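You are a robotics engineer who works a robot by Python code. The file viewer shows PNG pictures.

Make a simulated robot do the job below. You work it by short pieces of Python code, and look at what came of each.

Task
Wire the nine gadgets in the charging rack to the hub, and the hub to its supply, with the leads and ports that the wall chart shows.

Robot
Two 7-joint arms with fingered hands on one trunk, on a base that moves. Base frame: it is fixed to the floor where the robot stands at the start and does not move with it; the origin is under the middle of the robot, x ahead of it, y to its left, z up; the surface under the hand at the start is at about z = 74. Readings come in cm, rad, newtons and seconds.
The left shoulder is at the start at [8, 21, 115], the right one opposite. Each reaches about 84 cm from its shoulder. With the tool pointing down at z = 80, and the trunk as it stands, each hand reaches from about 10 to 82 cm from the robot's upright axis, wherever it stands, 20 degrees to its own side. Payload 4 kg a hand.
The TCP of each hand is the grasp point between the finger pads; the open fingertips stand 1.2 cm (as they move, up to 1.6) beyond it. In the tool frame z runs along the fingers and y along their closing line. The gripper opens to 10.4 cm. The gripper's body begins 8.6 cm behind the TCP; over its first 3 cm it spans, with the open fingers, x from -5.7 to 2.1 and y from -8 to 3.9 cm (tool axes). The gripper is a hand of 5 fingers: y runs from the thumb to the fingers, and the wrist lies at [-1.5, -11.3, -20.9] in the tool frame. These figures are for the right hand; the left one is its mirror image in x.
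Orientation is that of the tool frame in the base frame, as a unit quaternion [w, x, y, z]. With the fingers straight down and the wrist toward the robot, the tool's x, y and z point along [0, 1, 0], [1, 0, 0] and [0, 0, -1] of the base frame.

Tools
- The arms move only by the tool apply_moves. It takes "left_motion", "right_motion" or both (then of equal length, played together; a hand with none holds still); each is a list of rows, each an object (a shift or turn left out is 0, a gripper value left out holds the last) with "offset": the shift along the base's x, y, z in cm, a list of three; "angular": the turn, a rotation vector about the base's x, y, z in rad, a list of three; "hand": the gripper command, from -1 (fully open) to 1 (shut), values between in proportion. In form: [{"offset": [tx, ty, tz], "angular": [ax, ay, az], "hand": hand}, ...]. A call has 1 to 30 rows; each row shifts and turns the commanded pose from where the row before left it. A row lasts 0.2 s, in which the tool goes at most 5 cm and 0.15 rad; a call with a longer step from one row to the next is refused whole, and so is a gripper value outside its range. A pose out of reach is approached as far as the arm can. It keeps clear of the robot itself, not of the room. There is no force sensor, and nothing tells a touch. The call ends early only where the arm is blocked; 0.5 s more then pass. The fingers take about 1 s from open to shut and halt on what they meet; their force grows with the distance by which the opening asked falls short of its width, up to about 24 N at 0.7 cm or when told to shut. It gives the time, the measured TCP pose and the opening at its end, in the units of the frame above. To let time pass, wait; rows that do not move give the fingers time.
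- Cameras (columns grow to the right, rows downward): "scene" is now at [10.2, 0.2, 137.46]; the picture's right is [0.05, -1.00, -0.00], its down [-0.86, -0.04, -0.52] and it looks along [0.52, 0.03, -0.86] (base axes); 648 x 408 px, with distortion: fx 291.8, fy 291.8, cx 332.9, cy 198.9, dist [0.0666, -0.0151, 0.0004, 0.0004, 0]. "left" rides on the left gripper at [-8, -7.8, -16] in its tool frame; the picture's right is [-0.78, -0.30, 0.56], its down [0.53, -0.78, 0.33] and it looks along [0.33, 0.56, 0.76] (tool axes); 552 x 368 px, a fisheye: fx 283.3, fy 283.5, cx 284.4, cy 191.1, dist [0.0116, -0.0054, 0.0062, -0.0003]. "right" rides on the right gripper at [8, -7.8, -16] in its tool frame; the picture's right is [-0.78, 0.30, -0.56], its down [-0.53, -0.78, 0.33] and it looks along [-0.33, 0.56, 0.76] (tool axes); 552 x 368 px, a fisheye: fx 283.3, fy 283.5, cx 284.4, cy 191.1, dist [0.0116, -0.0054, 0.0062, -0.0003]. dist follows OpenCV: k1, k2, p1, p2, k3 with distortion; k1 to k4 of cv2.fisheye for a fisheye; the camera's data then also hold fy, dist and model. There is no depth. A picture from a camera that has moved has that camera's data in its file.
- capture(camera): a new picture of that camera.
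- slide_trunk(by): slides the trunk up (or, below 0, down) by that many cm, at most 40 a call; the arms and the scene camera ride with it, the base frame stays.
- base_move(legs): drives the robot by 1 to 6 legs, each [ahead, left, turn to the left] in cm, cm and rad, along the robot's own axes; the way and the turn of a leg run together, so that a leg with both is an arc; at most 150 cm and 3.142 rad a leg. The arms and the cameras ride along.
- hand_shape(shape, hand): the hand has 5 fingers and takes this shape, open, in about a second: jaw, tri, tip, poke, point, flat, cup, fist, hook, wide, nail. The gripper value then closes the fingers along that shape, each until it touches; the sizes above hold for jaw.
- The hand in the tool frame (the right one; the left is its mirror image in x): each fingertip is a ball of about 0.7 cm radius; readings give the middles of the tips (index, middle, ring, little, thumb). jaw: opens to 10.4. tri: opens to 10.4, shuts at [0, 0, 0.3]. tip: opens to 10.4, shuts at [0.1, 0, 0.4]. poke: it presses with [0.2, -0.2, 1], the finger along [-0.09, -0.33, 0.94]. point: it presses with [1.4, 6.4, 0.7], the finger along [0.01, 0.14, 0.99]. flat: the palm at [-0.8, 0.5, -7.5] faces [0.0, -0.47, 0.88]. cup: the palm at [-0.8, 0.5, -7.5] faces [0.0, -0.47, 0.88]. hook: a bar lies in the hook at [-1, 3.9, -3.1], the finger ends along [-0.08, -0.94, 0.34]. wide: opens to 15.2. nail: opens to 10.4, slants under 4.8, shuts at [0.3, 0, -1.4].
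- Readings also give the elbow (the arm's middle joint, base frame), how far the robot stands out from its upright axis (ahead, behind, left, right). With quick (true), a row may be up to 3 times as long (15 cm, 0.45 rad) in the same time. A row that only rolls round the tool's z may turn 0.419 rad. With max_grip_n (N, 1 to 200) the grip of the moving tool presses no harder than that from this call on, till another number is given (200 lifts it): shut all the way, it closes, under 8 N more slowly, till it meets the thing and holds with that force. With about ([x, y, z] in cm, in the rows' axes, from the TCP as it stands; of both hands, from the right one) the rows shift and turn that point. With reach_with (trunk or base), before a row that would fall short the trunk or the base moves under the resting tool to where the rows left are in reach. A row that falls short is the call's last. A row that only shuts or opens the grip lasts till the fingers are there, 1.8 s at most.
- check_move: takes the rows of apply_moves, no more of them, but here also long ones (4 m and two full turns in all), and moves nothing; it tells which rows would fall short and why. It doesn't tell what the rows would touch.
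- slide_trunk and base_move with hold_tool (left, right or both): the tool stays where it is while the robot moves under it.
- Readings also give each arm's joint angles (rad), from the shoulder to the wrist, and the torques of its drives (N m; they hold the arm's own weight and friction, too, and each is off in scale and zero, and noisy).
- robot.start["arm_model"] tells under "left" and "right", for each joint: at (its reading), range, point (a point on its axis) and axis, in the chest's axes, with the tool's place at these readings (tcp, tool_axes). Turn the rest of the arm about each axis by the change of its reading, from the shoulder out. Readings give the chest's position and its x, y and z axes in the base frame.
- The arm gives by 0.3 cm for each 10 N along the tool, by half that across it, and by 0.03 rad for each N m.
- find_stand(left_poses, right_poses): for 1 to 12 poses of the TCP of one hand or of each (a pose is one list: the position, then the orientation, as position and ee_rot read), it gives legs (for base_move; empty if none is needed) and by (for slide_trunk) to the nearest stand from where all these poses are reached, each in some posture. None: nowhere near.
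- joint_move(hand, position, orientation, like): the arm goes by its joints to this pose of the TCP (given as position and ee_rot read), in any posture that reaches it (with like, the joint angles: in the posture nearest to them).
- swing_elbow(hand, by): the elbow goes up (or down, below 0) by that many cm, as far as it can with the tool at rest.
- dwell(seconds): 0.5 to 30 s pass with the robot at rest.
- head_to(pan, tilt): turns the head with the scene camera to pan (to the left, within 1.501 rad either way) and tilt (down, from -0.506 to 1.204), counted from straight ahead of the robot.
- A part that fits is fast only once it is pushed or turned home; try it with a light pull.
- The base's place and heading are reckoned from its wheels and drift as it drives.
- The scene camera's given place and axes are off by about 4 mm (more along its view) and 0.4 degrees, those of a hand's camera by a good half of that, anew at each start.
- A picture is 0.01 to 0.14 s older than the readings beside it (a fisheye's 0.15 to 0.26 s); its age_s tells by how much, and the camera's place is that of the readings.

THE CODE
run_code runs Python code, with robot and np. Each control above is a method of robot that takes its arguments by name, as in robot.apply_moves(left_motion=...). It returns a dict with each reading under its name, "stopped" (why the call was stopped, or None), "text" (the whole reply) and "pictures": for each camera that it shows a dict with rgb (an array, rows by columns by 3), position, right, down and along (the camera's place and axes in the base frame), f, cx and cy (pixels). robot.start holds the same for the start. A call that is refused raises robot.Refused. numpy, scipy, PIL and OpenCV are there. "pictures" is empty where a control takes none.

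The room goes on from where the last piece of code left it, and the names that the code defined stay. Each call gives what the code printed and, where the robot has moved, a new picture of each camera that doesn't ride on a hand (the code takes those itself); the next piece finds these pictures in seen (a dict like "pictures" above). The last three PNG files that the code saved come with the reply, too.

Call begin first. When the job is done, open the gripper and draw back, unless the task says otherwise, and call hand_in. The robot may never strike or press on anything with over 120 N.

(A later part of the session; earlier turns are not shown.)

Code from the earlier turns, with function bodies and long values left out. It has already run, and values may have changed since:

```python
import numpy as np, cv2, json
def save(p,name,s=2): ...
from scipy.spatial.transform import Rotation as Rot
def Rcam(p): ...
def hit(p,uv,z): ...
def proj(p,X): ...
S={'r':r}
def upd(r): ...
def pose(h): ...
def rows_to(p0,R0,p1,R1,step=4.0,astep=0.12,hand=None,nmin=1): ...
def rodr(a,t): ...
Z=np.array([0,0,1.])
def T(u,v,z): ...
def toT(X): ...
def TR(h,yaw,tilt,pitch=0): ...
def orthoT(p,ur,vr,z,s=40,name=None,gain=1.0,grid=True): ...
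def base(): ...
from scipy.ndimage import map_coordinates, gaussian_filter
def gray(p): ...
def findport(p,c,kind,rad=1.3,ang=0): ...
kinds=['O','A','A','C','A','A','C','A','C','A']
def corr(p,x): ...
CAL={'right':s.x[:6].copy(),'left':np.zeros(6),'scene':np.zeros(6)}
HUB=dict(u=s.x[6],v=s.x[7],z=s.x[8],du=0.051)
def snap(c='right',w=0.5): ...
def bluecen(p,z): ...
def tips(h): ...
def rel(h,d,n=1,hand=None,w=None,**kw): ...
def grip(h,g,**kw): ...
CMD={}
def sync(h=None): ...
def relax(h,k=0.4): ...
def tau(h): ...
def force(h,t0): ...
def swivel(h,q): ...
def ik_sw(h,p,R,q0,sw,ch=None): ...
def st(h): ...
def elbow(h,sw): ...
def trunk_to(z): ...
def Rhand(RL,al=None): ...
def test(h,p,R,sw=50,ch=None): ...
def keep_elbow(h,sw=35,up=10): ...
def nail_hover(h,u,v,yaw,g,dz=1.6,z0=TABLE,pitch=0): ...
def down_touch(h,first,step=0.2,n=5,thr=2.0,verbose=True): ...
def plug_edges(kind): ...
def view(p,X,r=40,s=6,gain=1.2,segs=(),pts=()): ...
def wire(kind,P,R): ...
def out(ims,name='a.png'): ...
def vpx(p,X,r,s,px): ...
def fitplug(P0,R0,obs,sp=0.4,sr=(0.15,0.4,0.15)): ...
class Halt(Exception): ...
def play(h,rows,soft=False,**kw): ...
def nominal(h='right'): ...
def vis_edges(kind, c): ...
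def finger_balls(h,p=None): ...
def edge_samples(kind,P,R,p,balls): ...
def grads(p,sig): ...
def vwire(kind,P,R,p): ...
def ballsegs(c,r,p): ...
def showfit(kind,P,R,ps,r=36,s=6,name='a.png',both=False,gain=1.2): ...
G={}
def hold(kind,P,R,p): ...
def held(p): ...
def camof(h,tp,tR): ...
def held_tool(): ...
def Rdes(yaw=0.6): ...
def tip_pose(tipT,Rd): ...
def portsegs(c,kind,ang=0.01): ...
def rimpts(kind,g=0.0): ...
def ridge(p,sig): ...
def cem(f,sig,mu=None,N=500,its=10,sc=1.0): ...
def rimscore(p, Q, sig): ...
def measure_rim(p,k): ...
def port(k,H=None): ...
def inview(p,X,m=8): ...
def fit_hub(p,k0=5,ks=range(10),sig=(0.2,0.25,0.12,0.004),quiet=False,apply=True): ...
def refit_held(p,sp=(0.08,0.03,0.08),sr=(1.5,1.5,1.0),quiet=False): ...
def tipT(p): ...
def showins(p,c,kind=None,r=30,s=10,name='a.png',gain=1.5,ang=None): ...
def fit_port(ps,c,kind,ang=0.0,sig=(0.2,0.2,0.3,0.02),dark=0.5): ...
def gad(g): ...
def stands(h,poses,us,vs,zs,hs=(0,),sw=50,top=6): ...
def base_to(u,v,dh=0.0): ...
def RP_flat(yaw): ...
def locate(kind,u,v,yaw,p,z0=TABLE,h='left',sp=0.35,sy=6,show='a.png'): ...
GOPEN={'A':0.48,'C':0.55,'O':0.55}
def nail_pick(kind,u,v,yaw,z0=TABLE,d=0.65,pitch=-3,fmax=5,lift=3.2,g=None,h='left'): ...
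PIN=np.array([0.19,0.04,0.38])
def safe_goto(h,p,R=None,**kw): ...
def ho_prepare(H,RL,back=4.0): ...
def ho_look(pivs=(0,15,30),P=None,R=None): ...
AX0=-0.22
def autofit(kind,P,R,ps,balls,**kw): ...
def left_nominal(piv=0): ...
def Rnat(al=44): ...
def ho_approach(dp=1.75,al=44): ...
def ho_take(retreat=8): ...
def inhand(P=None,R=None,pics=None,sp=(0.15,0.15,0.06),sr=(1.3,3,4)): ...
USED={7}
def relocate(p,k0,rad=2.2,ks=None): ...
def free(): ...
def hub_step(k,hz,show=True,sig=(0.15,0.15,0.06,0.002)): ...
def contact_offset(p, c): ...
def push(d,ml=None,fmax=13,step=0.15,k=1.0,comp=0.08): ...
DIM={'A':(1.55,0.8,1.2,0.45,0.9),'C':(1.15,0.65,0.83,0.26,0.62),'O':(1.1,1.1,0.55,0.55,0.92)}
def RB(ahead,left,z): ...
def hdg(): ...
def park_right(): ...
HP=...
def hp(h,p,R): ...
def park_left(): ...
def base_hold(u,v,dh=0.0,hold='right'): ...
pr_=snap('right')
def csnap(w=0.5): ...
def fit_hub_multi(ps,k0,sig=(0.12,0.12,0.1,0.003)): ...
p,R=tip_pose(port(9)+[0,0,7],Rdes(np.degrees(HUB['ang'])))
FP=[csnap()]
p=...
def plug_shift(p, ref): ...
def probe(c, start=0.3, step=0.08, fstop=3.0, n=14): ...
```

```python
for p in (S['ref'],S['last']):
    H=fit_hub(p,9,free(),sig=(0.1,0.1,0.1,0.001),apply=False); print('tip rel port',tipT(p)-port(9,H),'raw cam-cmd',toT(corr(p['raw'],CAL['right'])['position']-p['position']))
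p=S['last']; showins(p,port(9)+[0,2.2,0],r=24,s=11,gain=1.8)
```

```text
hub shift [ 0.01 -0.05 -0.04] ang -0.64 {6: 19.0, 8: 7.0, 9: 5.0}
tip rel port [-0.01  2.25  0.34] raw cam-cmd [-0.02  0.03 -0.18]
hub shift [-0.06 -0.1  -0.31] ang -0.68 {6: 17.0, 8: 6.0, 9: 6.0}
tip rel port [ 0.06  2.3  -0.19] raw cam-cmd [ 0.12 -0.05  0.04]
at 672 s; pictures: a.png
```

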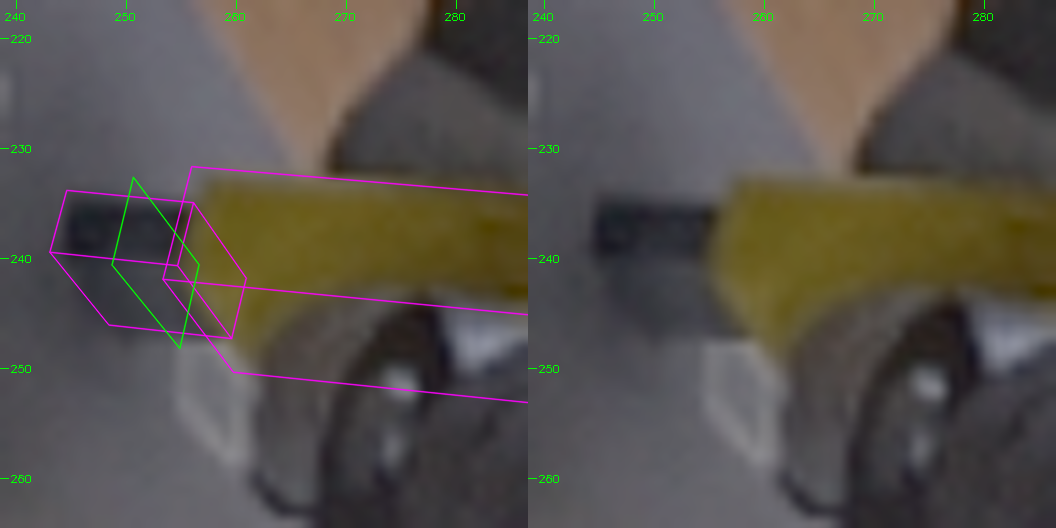

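```python
DB=0.27
def depth_fix(e=DB): G['P']=G['P']*(1-e/np.linalg.norm(G['P']))
depth_fix()
def refit_held(p,sp=(0.08,0.03,0.08),sr=(1.5,1.5,1.0),quiet=False):
    P,R=held(p); ml=DIM[G['kind']][4]; d0=np.linalg.norm(G['P']+ml*G['R'][:,0])
    P,R=autofit(G['kind'],P,R,[p],finger_balls('right',p),sp=sp,sr=sr,pivot=(-1.8,0,0),rounds=((1.0,1.0),(0.8,0.4)),N=400,quiet=quiet); hold(G['kind'],P,R,p)
    t=G['P']+ml*G['R'][:,0]; G['P']=G['P']+t*(d0/np.linalg.norm(t)-1)   # keep the tip's distance
    return held(p)
def aim(k,hz=0.6):
    cm=camof('right',*CMD['right']); d=port(k)-tipT(cm)+[0,0,hz+0.3]; rel('right',d,max(1,int(np.linalg.norm(d)/0.7))); rel('right',(0,0,-0.3))
    p=csnap(); fit_hub(p,k,free(),sig=(0.08,0.08,0.05,0.001)); refit_held(p,quiet=True)
    c,sc=findport(p,port(k),kinds[k],0.15); print('local',c-port(k),round(sc,1),'port-tip',port(k)-tipT(p)); return p,c
p,c=aim(9); showins(p,port(9),r=22,s=11,name='b.png')
L=probe(0.5*(c+port(9)),start=0.15,step=0.1,fstop=2.5,n=10)
p=S['last']; out([view(p,held(p)[0],22,11,1.6)])
```

```text
hub shift [-0.08 -0.1  -0.07] ang -0.63 {6: 23.0, 8: 8.0, 9: 6.0}
local [ 0.01 -0.01  0.  ] 8.9 port-tip [-0.09 -0.1  -0.68]
[[ 0.05 -0.05 -0.15 -0.25 -0.35]
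 [-0.44  0.54  1.32  2.37  3.33]
 [ 0.38  0.38  0.75  1.    0.75]
 [ 0.5   0.25  0.38  0.5   0.38]]
at 682 s; pictures: scene, b.png, a.png
```

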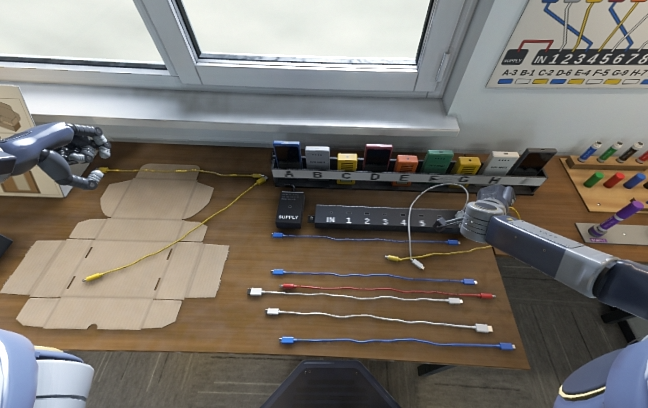

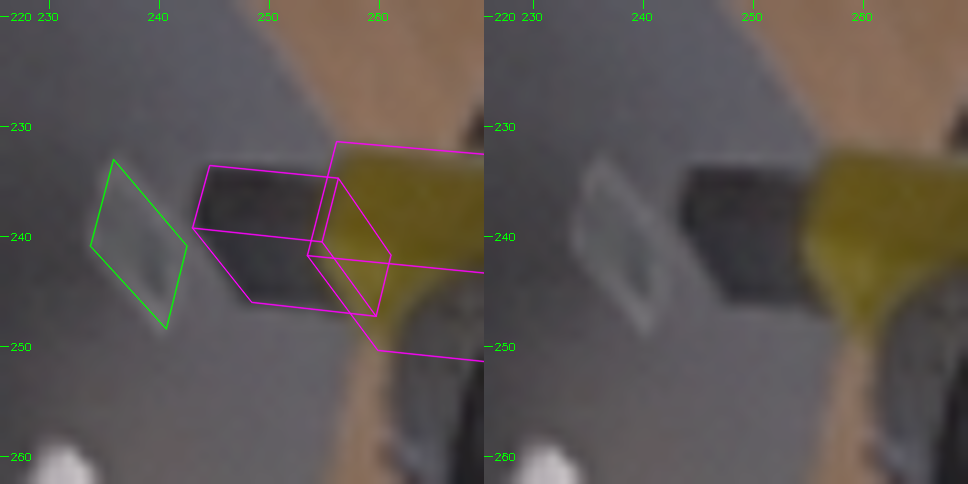

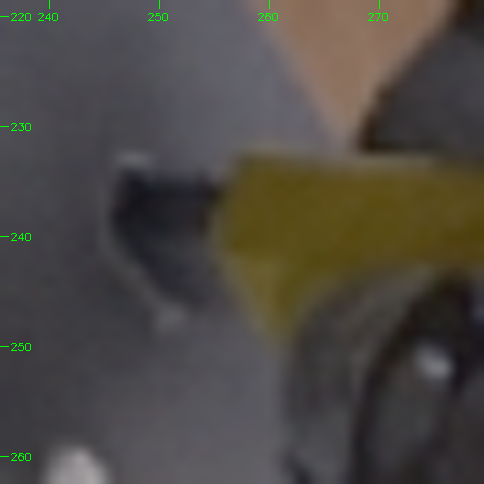

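```python
def drive(fmax=13,step=0.15,n=10,show=True):
    h='right'; ims=[]; log=[]; fpk=0
    for i in range(n):
        rel(h,(0,0,-step)); p=csnap(); f=force(h,S['t0']); sh=plug_shift(p,S['ref']); log.append((CMD[h][0][2],f[2],*sh)); ims.append(view(p,held(p)[0],18,6,1.6))
        if f[2]>fmax or abs(sh[1])>3.5: break
    print(np.array(log).T); S['last']=p
    if show:
        ims+=[ims[0]*0]*(-len(ims)%5); out([ims[i:i+5] for i in range(0,len(ims),5)])
drive(fmax=11.5)
```

```text
[[79.38 79.23 79.08 78.93 78.78 78.63 78.48 78.33 78.18]
 [ 4.68  5.61  6.68  8.94  9.94  7.81  8.34  9.94 13.1 ]
 [ 1.    1.38  1.88  1.38  1.5   1.88  1.88  1.62  2.38]
 [ 0.5   1.    0.88  0.88  0.75  0.62  0.62  0.62  0.5 ]]
at 691 s; pictures: scene, a.png
```

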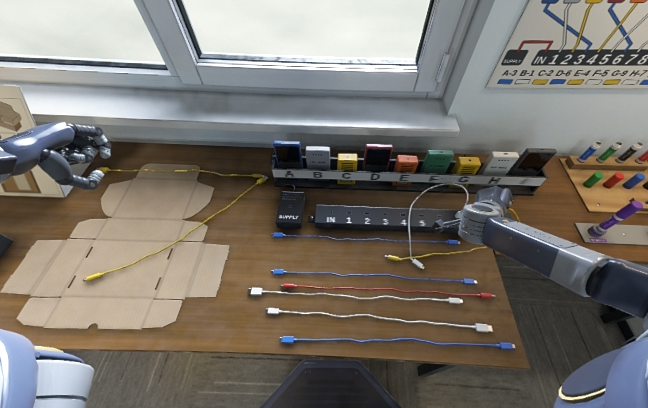

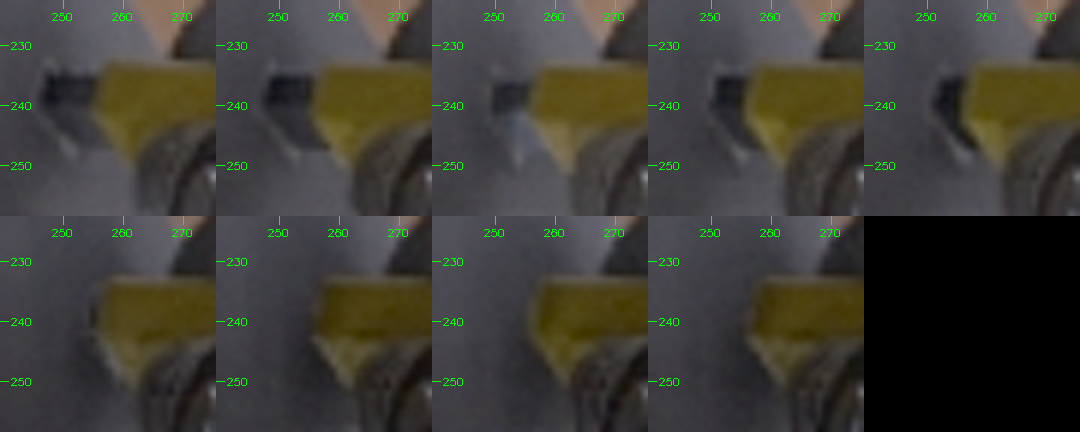

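```python
def release(pull=True,up=9,back=-2):
    h='right'; log=[]
    for i in range(9):
        rel(h,(0,0,0.2)); upd(robot.dwell(seconds=0.5)); f=force(h,S['t0'])[2]; log.append(round(float(f),1))
        if f<(-2.5 if pull else 1): break
    print('pull',log); p=csnap(); a=view(p,held(p)[0],28,6,1.6)
    if pull: rel(h,(0,0,-0.35))
    grip(h,0.55,max_grip_n=200); p=csnap(); b=view(p,held(p)[0],28,6,1.6); X=held(p)[0]
    play(h,rows_to(CMD[h][0],CMD[h][1],CMD[h][0]-3*CMD[h][1][:,2],CMD[h][1],1.5))
    rel(h,(back,0,up),5); p=snap(h); out([a,b,view(p,X,56,3,1.6)]); return p
release(); USED.add(9)
```

```text
pull [9.9, 5.5, 3.8, 0.1, -2.7]
at 701 s; pictures: scene, a.png
```

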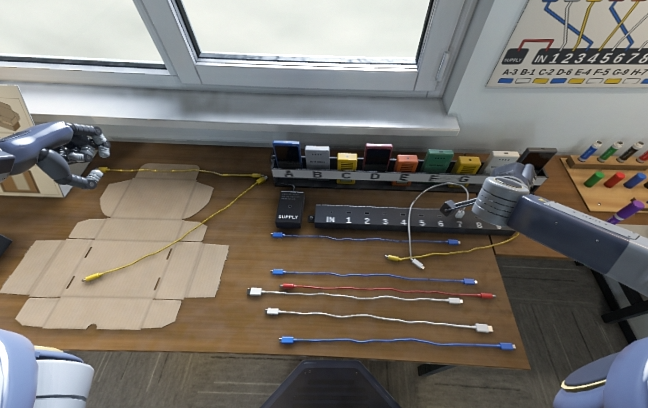

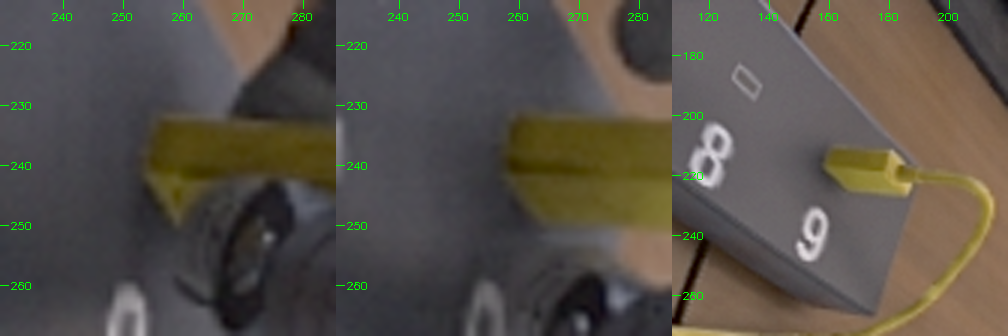

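```python
def nail_pick(kind,u,v,yaw,zt=73.66,d=0.6,pitch=-3,fmax=5,lift=3.2,g=None,h='left',name='a.png'):
    a=RP_flat(yaw)[:,0]; c=toT(T(u,v,0)-d*a)
    nail_hover(h,c[0],c[1],yaw,g or GOPEN[kind],dz=1.6,z0=zt+0.5,pitch=pitch)
    upd(robot.dwell(seconds=0.5)); relax(h,0.3)
    rel(h,(0,0,zt+0.45-CMD[h][0][2]),2); upd(robot.dwell(seconds=0.5)); t0=tau(h); e0=pose(h)[0][2]-CMD[h][0][2]
    rel(h,(0,0,-0.45),2); p0=snap(h); e1=pose(h)[0][2]-CMD[h][0][2]
    print('touch: lag %.2f %.2f'%(e0,e1),force(h,t0),tips(h)[:,2])
    if e1>0.42:
        out([view(p0,p0['tool'][0]-p0['tool'][1][:,2],70,5,1.3)],name); raise Halt('stands on something')
    print('grip',grip(h,1.0,max_grip_n=fmax)); p1=snap(h)
    rel(h,(0,0,lift),4); p2=snap(h); print('lifted, opening',S['r'][h+'_opening'])
    G['kind']=kind
    out([view(p,p['tool'][0]-p['tool'][1][:,2],45,4,1.3) for p in (p0,p1,p2)],name)
def hover_look(u,v,yaw,z=81,rng_=7):
    R=TR('left',yaw,0,-3); a=R[:,0]; t=T(u,v,z)+3*a+1.0*R[:,1]
    if np.linalg.norm(t-CMD['left'][0])>8: safe_goto('left',t+Z*11,R)
    safe_goto('left',t,R,step=3); st('left'); p=snap('left')
    orthoT(p,(round(u)-rng_,round(u)+rng_),(round(v)-rng_-2,round(v)+rng_),74.75,36,'b.png',gain=1.2); return p
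rel('right',(-4,0,14),4); park_right(); base_to(1,-22,0.0)
pb=hover_look(46.5,-10.5,0)
```

```text
base (array([  1.48, -21.73]), np.float64(-0.005862327915529347))
goto err left [0.3  0.17 0.43]
left tcp [47.71 -7.2  81.26] q [ 0.93  1.06 -2.06  1.83  0.2  -1.07  1.41] elb [ 24.03  21.46 108.57] sw 80 open 2.45
at 711 s; pictures: scene, b.png
```

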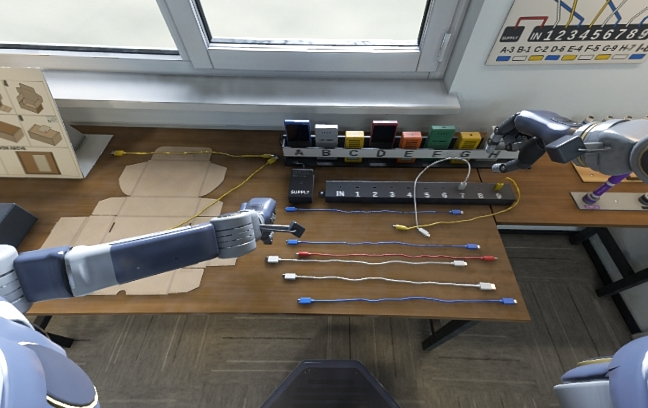

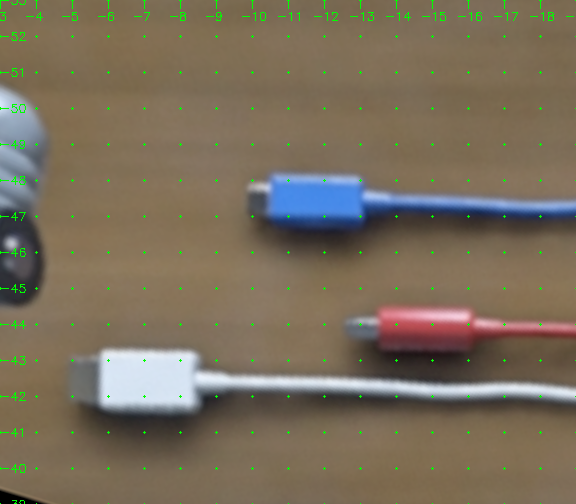

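```python
u_,v_,yw=locate('C',47.55,-10.5,0,pb,show='b.png')
nail_pick('C',u_,v_,yw)
```

```text
plug at [ 47.56 -10.44  74.47] yaw -0.0 score 28.7
touch: lag 0.01 0.02 [ 0.93 -0.06 -0.69] [75.04 75.04]
grip 0.72
lifted, opening 0.65
at 720 s; pictures: scene, b.png, a.png
```

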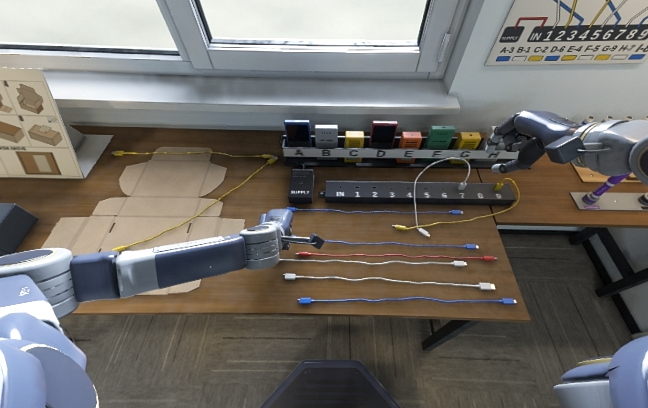

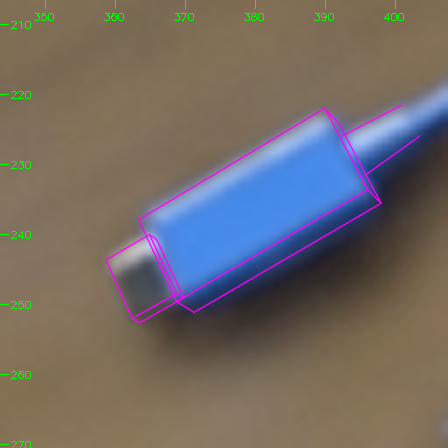

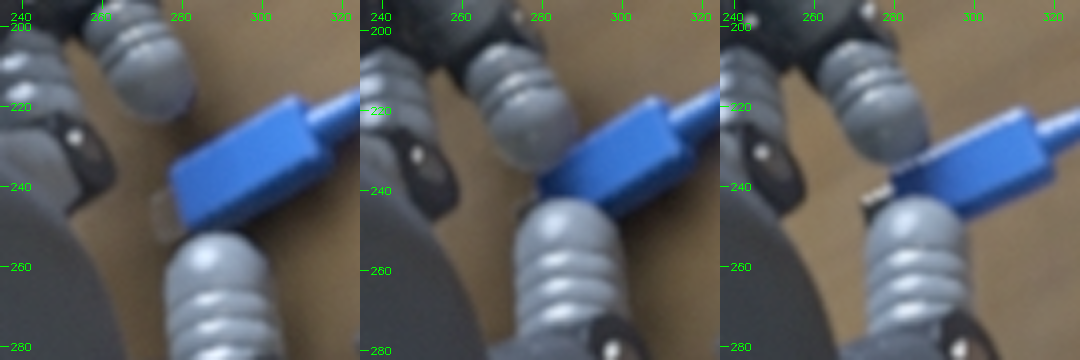

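```python
ho_prepare(T(51,-16,86),TR('left',-15,-10,-30))
```

```text
left tcp [ 50.9  -15.85  86.12] q [ 1.03  0.87 -2.14  1.81 -0.53 -0.75  1.7 ] elb [ 20.3   19.6  104.16] sw 68 open 0.62
right tcp [ 51.89 -20.44  89.17] q [ 0.39  1.08 -1.35  1.15  1.46 -1.32  1.53] elb [ 32.31 -55.31 108.04] sw 64 open 2.89
score 21.4 in left tool [ 0.37  0.51 -1.02] rot [-12.62  26.99   9.45] ax -0.16 open 0.58
at 729 s; pictures: scene, a.png
```

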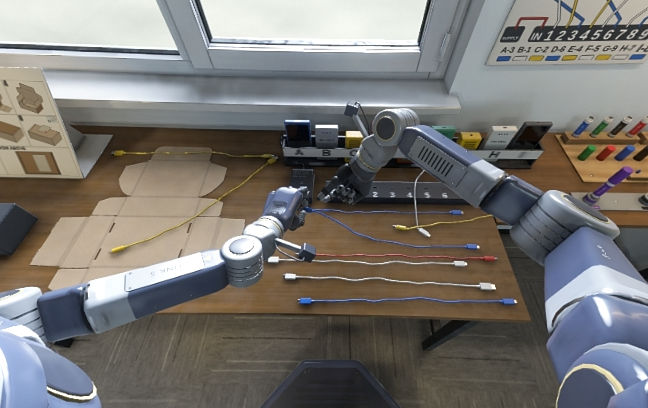

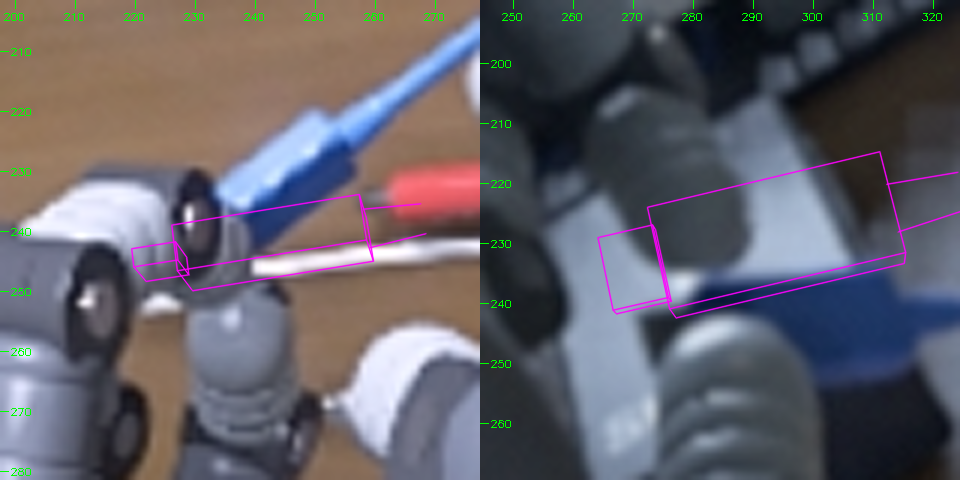

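```python
def colmap(p,col):
    key='col'+col
    if key not in p:
        a=p['rgb'].astype(np.float32)+6; R_,G_,B_=a[...,0],a[...,1],a[...,2]; s=a.sum(2)
        if col=='blue': m=((B_-R_)/s-0.13)/0.08
        elif col=='yellow': m=np.minimum(((G_-B_)/s-0.12)/0.06,(G_/R_-0.76)/0.08)
        elif col=='red': m=((R_-G_)/s-0.16)/0.07
        else: m=np.minimum((0.07-(a.max(2)-a.min(2))/s)/0.03,(s/3-110)/50)
        p[key]=gaussian_filter(np.clip(m,0,1),0.8).astype(np.float32)
    return p[key]
def colfit(kind,P0,R0,ps,balls,col,sp,sr,pivot):
    w,t=DIM[kind][:2]; pv=np.array(pivot,float); sig=np.r_[sp,np.radians(sr)]
    xs=np.linspace(-2.45,-0.15,9); ins=np.array([(x,y,z) for x in xs for y in (-.36*w,0,.36*w) for z in (-.36*t,0,.36*t) if kind!='O' or y*z==0]+[(x,0,0) for x in np.linspace(-3.7,-2.7,12)])
    outs=np.array([(-3.0,y,z) for y in (-.55,.55) for z in (-.5,.5)]+[(x,y,z) for x in xs[:6] for y in (-w/2-.18,w/2+.18) for z in (-t/2-.18,t/2+.18)])
    occ=[]
    for p in ps:
        m=np.zeros(p['rgb'].shape[:2],np.float32)
        for bc,br in balls:
            dist=np.linalg.norm(bc-p['position'])
            if dist<np.linalg.norm(P0+R0@pv-p['position'])+0.1 and (bc-p['position'])@p['along']>0:
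                u,v=proj(p,bc)[0]; cv2.circle(m,(int(u),int(v)),int(283*br/dist),1,-1)
        occ.append(np.maximum(colmap(p,col),0.55*m))
    def poses(x):
        Rs=R0@Rot.from_rotvec(x[:,3:6]).as_matrix(); return P0+R0@pv+x[:,:3]@R0.T-Rs@pv,Rs
    def f(x):
        Ps,Rs=poses(x); s=-0.01*((x/sig)**2).sum(1)
        for i,p in enumerate(ps):
            for pts,wt,img in ((ins,1,occ[i]),(outs,-0.35,colmap(p,col))):
                uv=proj(p,(Ps[:,None]+(i>0)*AX0*R0[:,0]+(Rs@pts.T).transpose(0,2,1)).reshape(-1,3)).astype(np.float32).reshape(len(x),-1,2)
                s+=wt*cv2.remap(img,uv[...,0],uv[...,1],cv2.INTER_LINEAR).mean(1)
        return s
    mu,s=cem(f,sig,N=900,its=8); P,R=poses(mu[None]); return P[0],R[0]
def ho_look(pics=None,P=None,R=None):
    if pics: pr_,pl_=pics
    else: pl_=snap('left'); pr_=snap('right',0)
    balls=finger_balls('left')+finger_balls('right'); kind=G['kind']; pL,RLm=pose('left')
    if P is not None: cands=[(P,R)]
    elif G['col']!='white': cands=[colfit(kind,*left_nominal(30),[pr_,pl_],balls,G['col'],(0.25,0.15,0.2),(4,25,6),(-0.7,0,0))]
    else: cands=[left_nominal(pv) for pv in (5,20,35,50,65)]
    best=None
    for P0,R0 in cands:
        P1,R1=autofit(kind,P0,R0,[pr_,pl_],balls,sp=(0.15,0.1,0.12),sr=(3,5,3),pivot=(-1.3,0,0),N=400,quiet=True,sax=0.12)
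        if best is None or S['score']>best[0]: best=(S['score'],P1,R1,S['ax'])
    S['ax']=best[3]; P1,R1=best[1:3]
    print('score %.1f'%best[0],'in left tool',(P1-pL)@RLm,'rot',np.degrees(Rot.from_matrix(RLm.T@R1).as_rotvec()),'ax %.2f'%best[3],'open',S['r']['left_opening'])
    showfit(kind,P1,R1,[pr_,pl_],r=40,s=6,gain=1.4); S['ho']=(P1,R1); S['pics']=(pr_,pl_)
G['col']='blue'
ho_look(S['pics'])
```

```text
score 27.7 in left tool [ 0.51 -0.27 -0.56] rot [-6.45 61.24  3.31] ax -0.25 open 0.58
at 729 s; pictures: a.png
```

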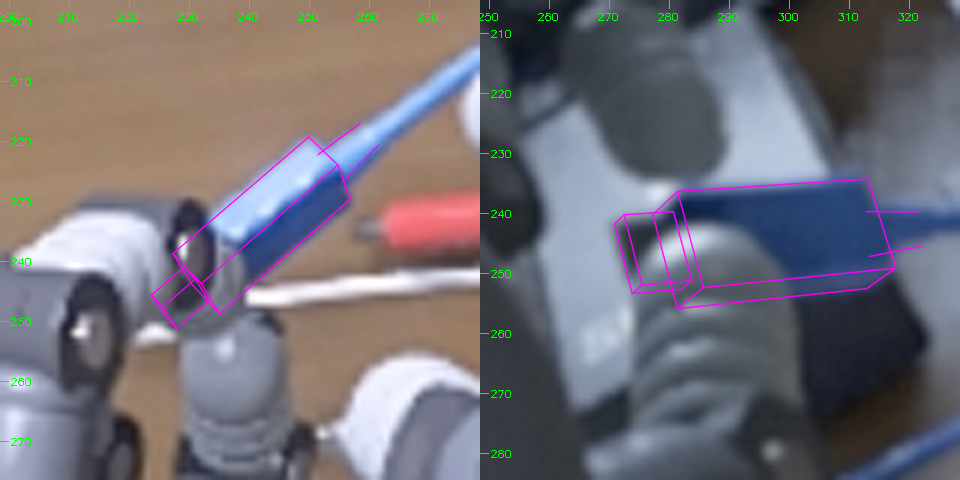

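```python
P1,R1=S['ho']; print(toT(R1.T)); RR=R1@Rnat(42).T; hp('right',P1-1.5*R1[:,0]-3*RR[:,2],RR); print(test('right',P1-1.5*R1[:,0],RR))
```

```text
[[-0.27  0.7   0.66]
 [ 0.8  -0.22  0.56]
 [ 0.54  0.68 -0.5 ]]
right {'lit': [55, -21, 78], 'litk': [58, -25, 78], 'idxk': [62, -20, 83], 'thb': [58, -24, 88], 'wrist': [62, -40, 89], 'cam': [66, -32, 95]}
(False, array([-0.09,  0.97, -0.91,  0.03,  2.12, -1.55,  0.02]), 0.0, 52)
at 729 s; pictures: none, as the robot has not moved
```

```python
def ho_options(H,Rrel,yaws=(-15,-35,-55),tilts=(-10,-30),pitches=(-30,-50)):
    for yaw in yaws:
        for tilt in tilts:
            for pitch in pitches:
                RL=TR('left',yaw+hdg(),tilt,pitch); R1=RL@Rrel; RR=R1@Rnat(42).T; t=H-1.3*R1[:,0]
                a=test('left',H,RL); b=test('right',t,RR); low=min((t-3*RR[:,2]+RR@np.array(v))[2]-(5 if k=='wrist' else 0) for k,v in HP.items())
                print(yaw,tilt,pitch,'L',a[0],a[2],'R',b[0],b[2],'q4 %.2f'%b[1][3],'low %.1f'%low,'a',toT(R1[:,0]))
Rrel=pose('left')[1].T@R1
ho_options(T(50,-18,88),Rrel)
```

```text
-15 -10 -30 L True 0.52 R True 0.16 q4 0.19 low 79.5 a [-0.27  0.7   0.66]
-15 -10 -50 L True 0.27 R True 0.53 q4 0.57 low 82.5 a [-0.5   0.73  0.47]
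-15 -30 -30 L True 0.49 R True 0.51 q4 0.55 low 81.9 a [-0.22  0.88  0.41]
-15 -30 -50 L True 0.25 R True 0.56 q4 0.68 low 84.2 a [-0.47  0.85  0.24]
-35 -10 -30 L True 0.63 R True 0.76 q4 0.89 low 79.5 a [-0.01  0.75  0.66]
-35 -10 -50 L True 0.39 R True 1.01 q4 1.07 low 82.5 a [-0.22  0.86  0.47]
-35 -30 -30 L True 0.6 R True 0.87 q4 1.05 low 81.9 a [0.1  0.9  0.41]
-35 -30 -50 L True 0.41 R True 0.83 q4 1.12 low 84.2 a [-0.15  0.96  0.24]
-55 -10 -30 L True 0.68 R True 0.8 q4 1.26 low 79.5 a [0.24 0.71 0.66]
-55 -10 -50 L True 0.57 R True 0.96 q4 1.41 low 82.5 a [0.08 0.88 0.47]
-55 -30 -30 L True 0.84 R True 1.03 q4 1.40 low 81.9 a [0.4  0.82 0.41]
-55 -30 -50 L True 0.62 R True 1.09 q4 1.44 low 84.2 a [0.19 0.95 0.24]
at 729 s; pictures: none, as the robot has not moved
```

```python
def ho_prepare(H,RL,back=4.0,piv=25):
    safe_goto('left',H,RL,step=2,astep=0.07); st('left')
    if S['r']['left_opening']<0.25: raise Halt('lost')
    grip('right',0.47,max_grip_n=200)
    Rq=RL@rodr(np.array([0,1.,0]),np.radians(piv)); RR=Rhand(Rq); t=H-RL[:,2]*0.6-Rq[:,0]*1.0-RR@PIN
    safe_goto('right',t-10*RR[:,2],RR); safe_goto('right',t-back*RR[:,2],RR,step=2); st('right')
    ho_look(); P1,R1=S['ho']; RR=R1@Rnat(42).T; print('a',toT(R1[:,0])); hp('right',P1-1.5*R1[:,0]-3*RR[:,2],RR)
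safe_goto('right',CMD['right'][0]-8*CMD['right'][1][:,2])
ho_prepare(T(50,-18,88),TR('left',-42,-15,-48),piv=45)
```

```text
left tcp [ 50.01 -17.95  87.82] q [ 1.7   0.34 -2.02  1.59 -1.2   0.45  1.72] elb [ 6.14  9.35 94.58] sw 27 open 0.46
right tcp [ 51.   -22.77  89.42] q [ 0.74  0.75 -1.32  1.36  1.45 -1.02  0.97] elb [ 22.52 -58.4  100.74] sw 48 open 2.89
score 10.8 in left tool [ 0.47  0.04 -0.54] rot [ -3.11 -47.19   0.9 ] ax -0.26 open 0.0
a [ 0.78  0.02 -0.62]
right {'lit': [42, -20, 95], 'litk': [41, -20, 99], 'idxk': [47, -24, 99], 'thb': [50, -17, 99], 'wrist': [47, -10, 114], 'cam': [56, -15, 111]}
at 736 s; pictures: scene, a.png
```

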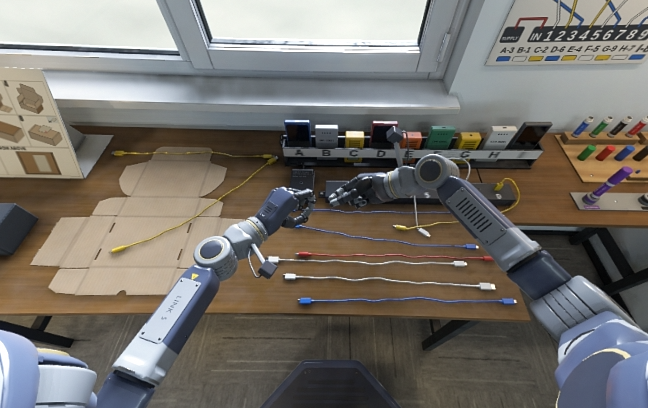

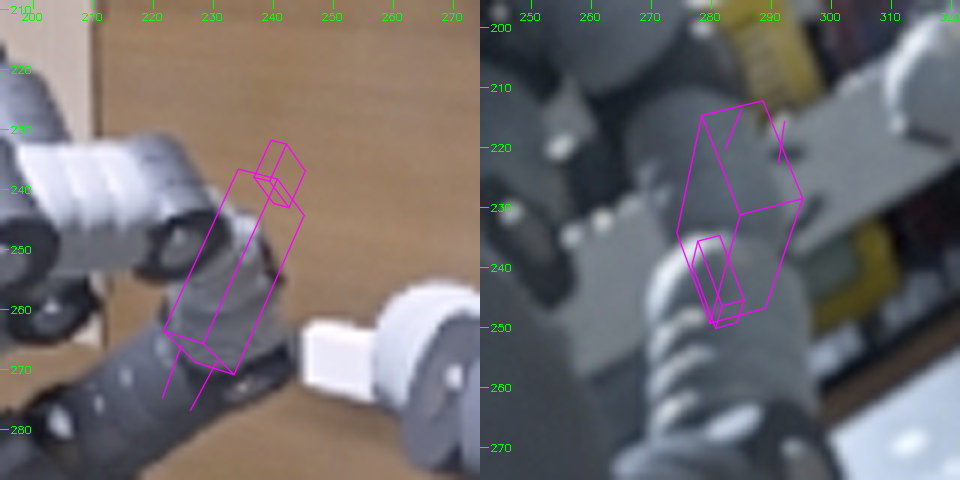

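```python
grip('left',0.55,max_grip_n=200)
safe_goto('right',CMD['right'][0]-8*CMD['right'][1][:,2]); park_right()
ps=snap('scene'); X=toT(hit(ps,[(296,226),(303,227)],74.5)); print(X)
safe_goto('left',T(52,-8,90),TR('left',-10,0,-10)); keep_elbow('left')
pb=hover_look(X[0,0],X[0,1],-10)
```

```text
[[ 53.21 -11.94  74.5 ]
 [ 52.88 -13.92  74.5 ]]
left tcp [54.6  -9.12 80.88] q [ 0.58  1.44 -2.26  1.57  0.43 -0.68  1.65] elb [ 33.67  16.43 119.97] sw 114 open 2.36
at 748 s; pictures: scene, b.png
```

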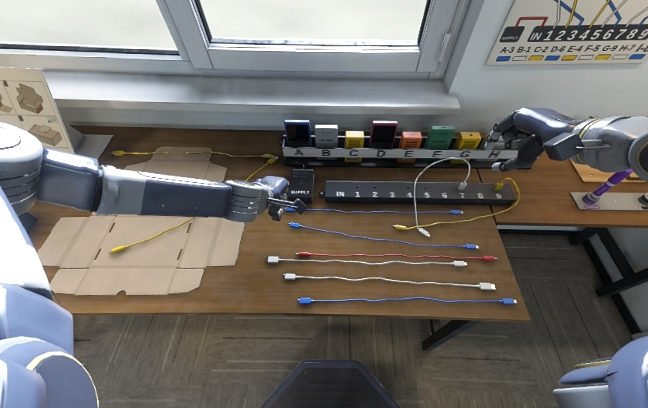

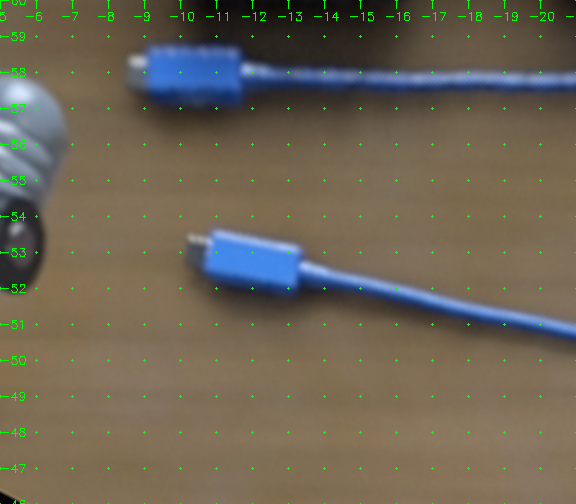

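```python
upd(robot.swing_elbow(hand='left',by=-12)); st('left')
u_,v_,yw=locate('C',53.0,-10.8,-10,pb,show=None)
h='left'; a=RP_flat(yw)[:,0]; c=toT(T(u_,v_,0)-0.8*a)
nail_hover(h,c[0],c[1],yw,0.6,dz=1.6,z0=74.15,pitch=-3); upd(robot.dwell(seconds=0.5)); relax(h,0.3)
rel(h,(0,0,74.0-CMD[h][0][2]),2); upd(robot.dwell(seconds=0.5)); t0=tau(h)
for i in range(7):
    rel(h,(0,0,-0.12)); upd(robot.dwell(seconds=0.5)); f=force(h,t0); print('%.2f %.2f'%(CMD[h][0][2],pose(h)[0][2]),f,tips(h)[:,2])
    if f[2]>3.5: break
p0=snap(h); print('grip',grip(h,1.0,max_grip_n=5),tips(h)[:,2]); p1=snap(h)
rel(h,(0,0,3.2),4); p2=snap(h); print(S['r'][h+'_opening'])
rel(h,(0,-1,6),6); p3=snap(h); print(S['r'][h+'_opening'])
out([view(p,p['tool'][0]-p['tool'][1][:,2],36,4,1.3) for p in (p0,p1,p2,p3)])
```

```text
left tcp [54.47 -9.09 80.84] q [ 0.81  1.02 -1.86  1.57  0.4  -0.87  1.04] elb [ 25.95  18.97 107.2 ] sw 76 open 2.36
plug at [ 53.06 -10.72  74.47] yaw -10.0 score 28.7
73.88 73.98 [ 0.61 -0.07 -1.54] [75.52 75.33]
73.76 73.88 [ 1.56 -0.67 -2.02] [75.42 75.23]
73.64 73.65 [-2.    0.34  1.23] [75.19 75.  ]
73.52 73.68 [-0.13 -0.07 -0.35] [75.22 75.03]
73.40 73.55 [-1.7   0.36  1.76] [75.09 74.9 ]
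73.28 73.41 [ 0.58 -0.27 -1.33] [74.95 74.76]
73.16 73.20 [-0.35  0.42  2.55] [74.74 74.65]
grip 0.95 [74.78 74.89]
0.84
0.84
at 767 s; pictures: scene, a.png
```

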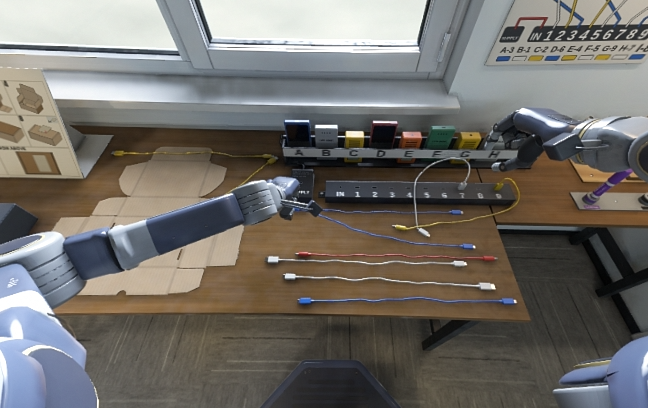

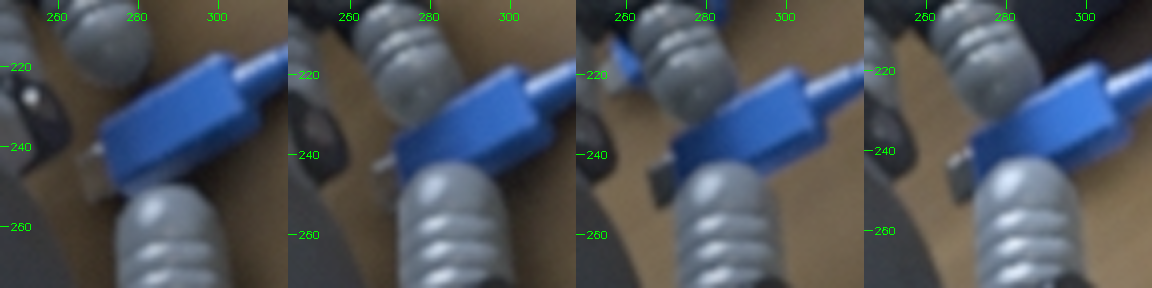

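```python
ho_prepare(T(51,-16,86),TR('left',-25,-10,-35),piv=10)
```

```text
left tcp [ 50.95 -16.03  86.11] q [ 1.34  0.63 -2.08  1.75 -0.42 -0.31  1.21] elb [11.86 17.36 99.1 ] sw 50 open 0.82
right tcp [ 51.53 -20.4   88.29] q [ 0.51  0.89 -1.28  1.29  1.28 -1.22  1.51] elb [ 28.02 -56.23 103.63] sw 53 open 2.89
score 20.1 in left tool [ 0.94 -0.19 -0.88] rot [-5.49  1.23  3.4 ] ax -0.12 open 0.7
a [ 0.45  0.89 -0.12]
right {'lit': [48, -26, 86], 'litk': [48, -29, 89], 'idxk': [55, -27, 90], 'thb': [52, -22, 95], 'wrist': [47, -32, 108], 'cam': [57, -26, 107]}
at 776 s; pictures: scene, a.png
```

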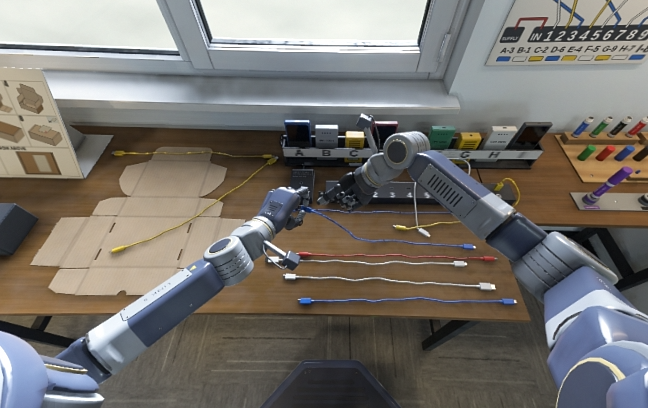

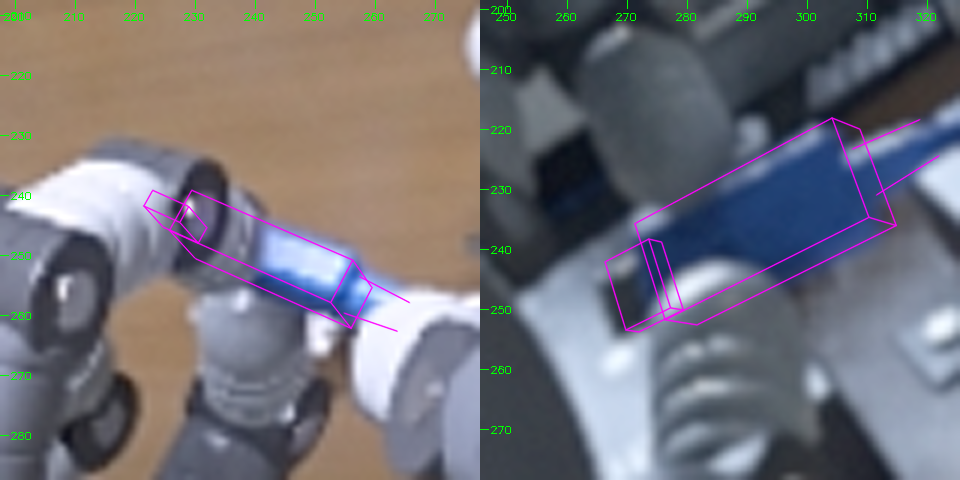

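```python
a,b=ho_approach(dp=1.8,al=42); X=pose('right')[0]; out([view(a,X,45,5,1.2),view(b,X,45,5,1.6)],'b.png'); print(S['r']['left_opening'])
```

```text
0.7
at 779 s; pictures: scene, b.png
```

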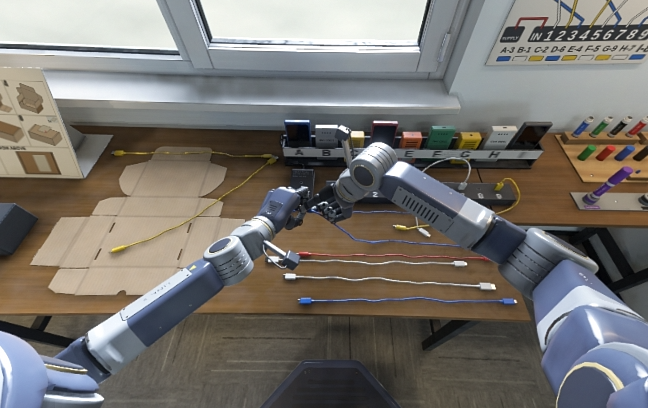

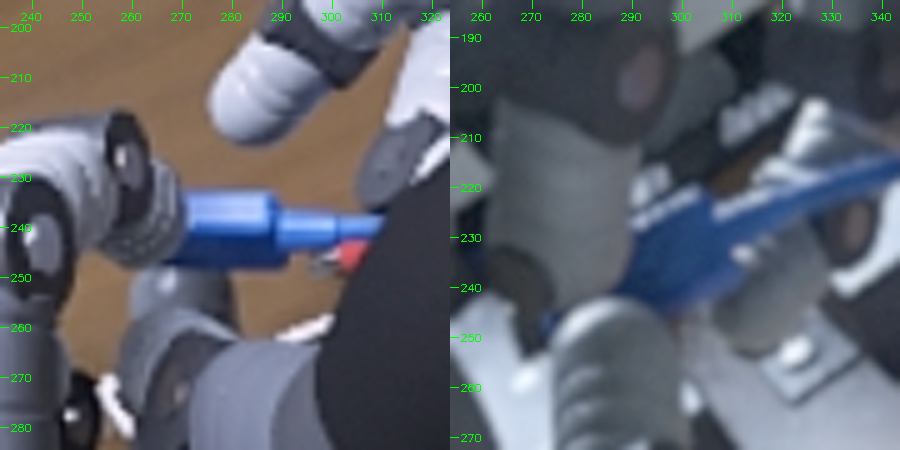

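```python
def ho_approach(dp=1.75,al=42,dw=0.18):
    P1,R1=S['ho']; pr_=S['pics'][0]
    c=camof('right',*CMD['right']); M=Rcam(c)@Rcam(pr_).T; P1=c['position']+M@(P1-pr_['position']); R1=M@R1
    RR=R1@Rnat(al).T; t=P1-dp*R1[:,0]+dw*R1[:,1]-RR@PIN
    safe_goto('right',t-3*RR[:,2],RR,step=1.5,astep=0.07)
    play('right',rows_to(CMD['right'][0],CMD['right'][1],t,RR,1.0))
    S['dp']=dp; S['al']=al
    a,b=snap('right'),snap('left',0); X=pose('right')[0]; out([view(a,X,45,5,1.2),view(b,X,45,5,1.6)],'b.png'); print('left opening',S['r']['left_opening'])
P1,R1=S['ho']; rel('right',toT(0.2*R1[:,1]+0.05*R1[:,0])); S['dp']=1.75
ho_take(); st('left'); st('right')
```

```text
right grip 0.01 [0.2, 0.49, 0.4] [-0.04, -0.96, 0.34]
open 0.0 score 15.9 ax -0.23 pinch [0.22 0.07 0.14] rot vs natural [-0.05  0.2   7.02]
left tcp [54.19 -9.07 84.79] q [ 1.36  0.75 -2.01  1.61 -0.34 -0.09  1.24] elb [ 12.1   19.99 101.24] sw 62 open 2.63
right tcp [ 50.22 -16.8   86.93] q [ 0.42  0.88 -1.36  1.43  0.99 -1.22  2.06] elb [ 29.27 -54.51 103.28] sw 54 open 0.0
at 787 s; pictures: scene, a.png
```

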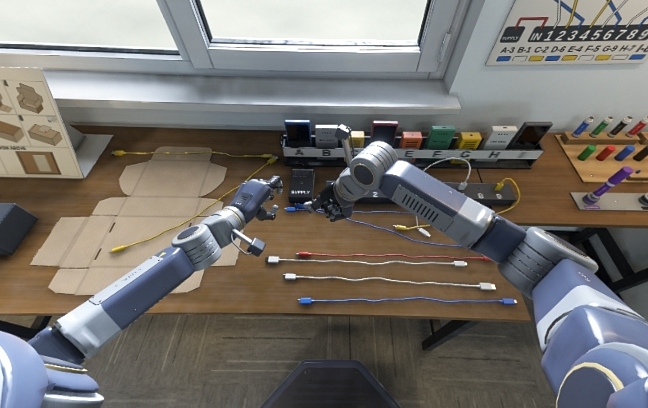

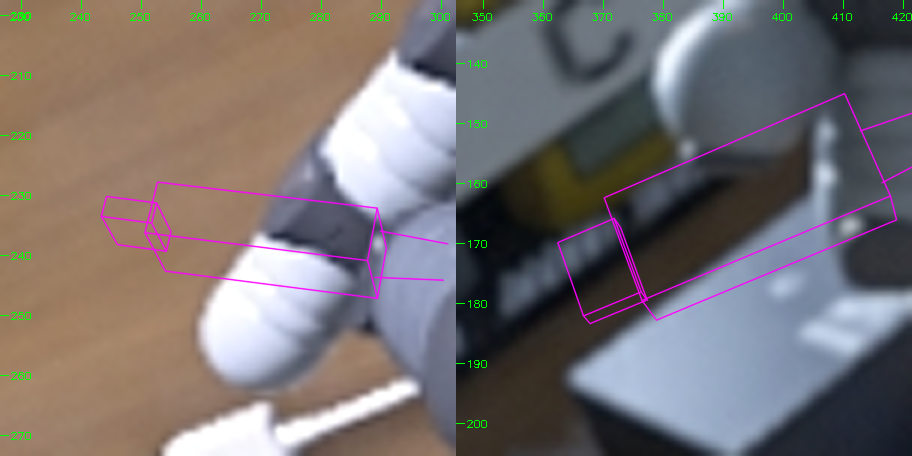

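```python
grip('right',0.5,max_grip_n=200)
safe_goto('right',CMD['right'][0]-8*CMD['right'][1][:,2]); park_right()
def find_col(p,col,z=74.6,ur=(30,90),vr=(-85,60),s=6,k=5):
    a=orthoT(p,ur,vr,z,s,grid=False); q={'rgb':a}; m=colmap(q,col); m=cv2.blur(m,(k,k)); n,lab,stt,cen=cv2.connectedComponentsWithStats((m>0.8).astype(np.uint8))
    return [(round(ur[1]-c[1]/s,1),round(vr[1]-c[0]/s,1),int(a_[4])) for c,a_ in zip(cen[1:],stt[1:])]
safe_goto('left',T(52,2,92),TR('left',-10,0,-10)); keep_elbow('left')
ps=snap('scene'); print(find_col(ps,'blue',ur=(30,62),vr=(-70,5)))
orthoT(ps,(30,72),(-75,5),74.4,13,'a.png');
```

```text
[(np.float64(59.7), np.float64(-11.5), 265), (np.float64(57.6), np.float64(-57.3), 41), (np.float64(46.9), np.float64(-57.8), 38), (np.float64(32.9), np.float64(-62.9), 47), (np.float64(32.7), np.float64(-15.6), 53)]
at 795 s; pictures: scene, a.png
```

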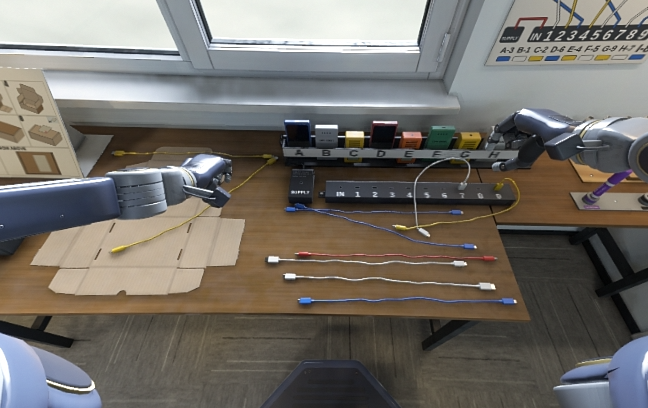

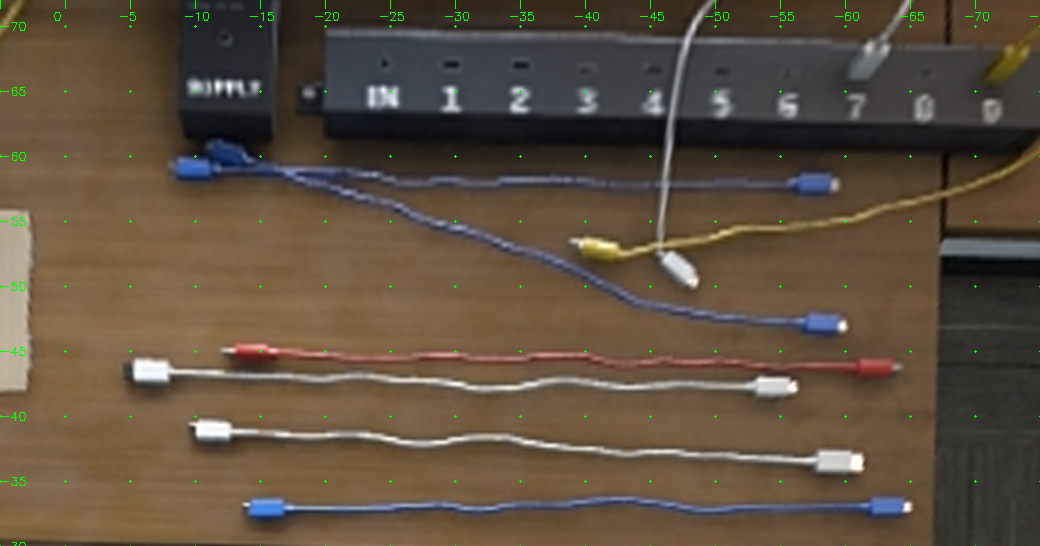

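```python
upd(robot.hand_shape(shape='poke',hand='left')); print(S['r']['left_fingertips'])
Rk=TR('left',0,0,-25)
safe_goto('left',T(57,-9,84),Rk); st('left'); pb=snap('left')
orthoT(pb,(52,66),(-24,-6),74.7,40,'b.png',gain=1.4); save(pb,'a.png',1)
```

```text
[[-0.17, 0.31, 0.41], [0.9, -0.43, -4.39], [2.47, -0.65, -5.21], [3.92, -0.84, -5.6], [-0.92, -0.02, -3.96]]
goto err left [ 0.36 -0.11  0.39]
left tcp [57.36 -9.11 84.39] q [ 0.8   1.01 -2.02  1.64 -0.26 -1.01  1.68] elb [ 26.    18.44 107.77] sw 80 open 0.0
at 798 s; pictures: scene, b.png, a.png
```

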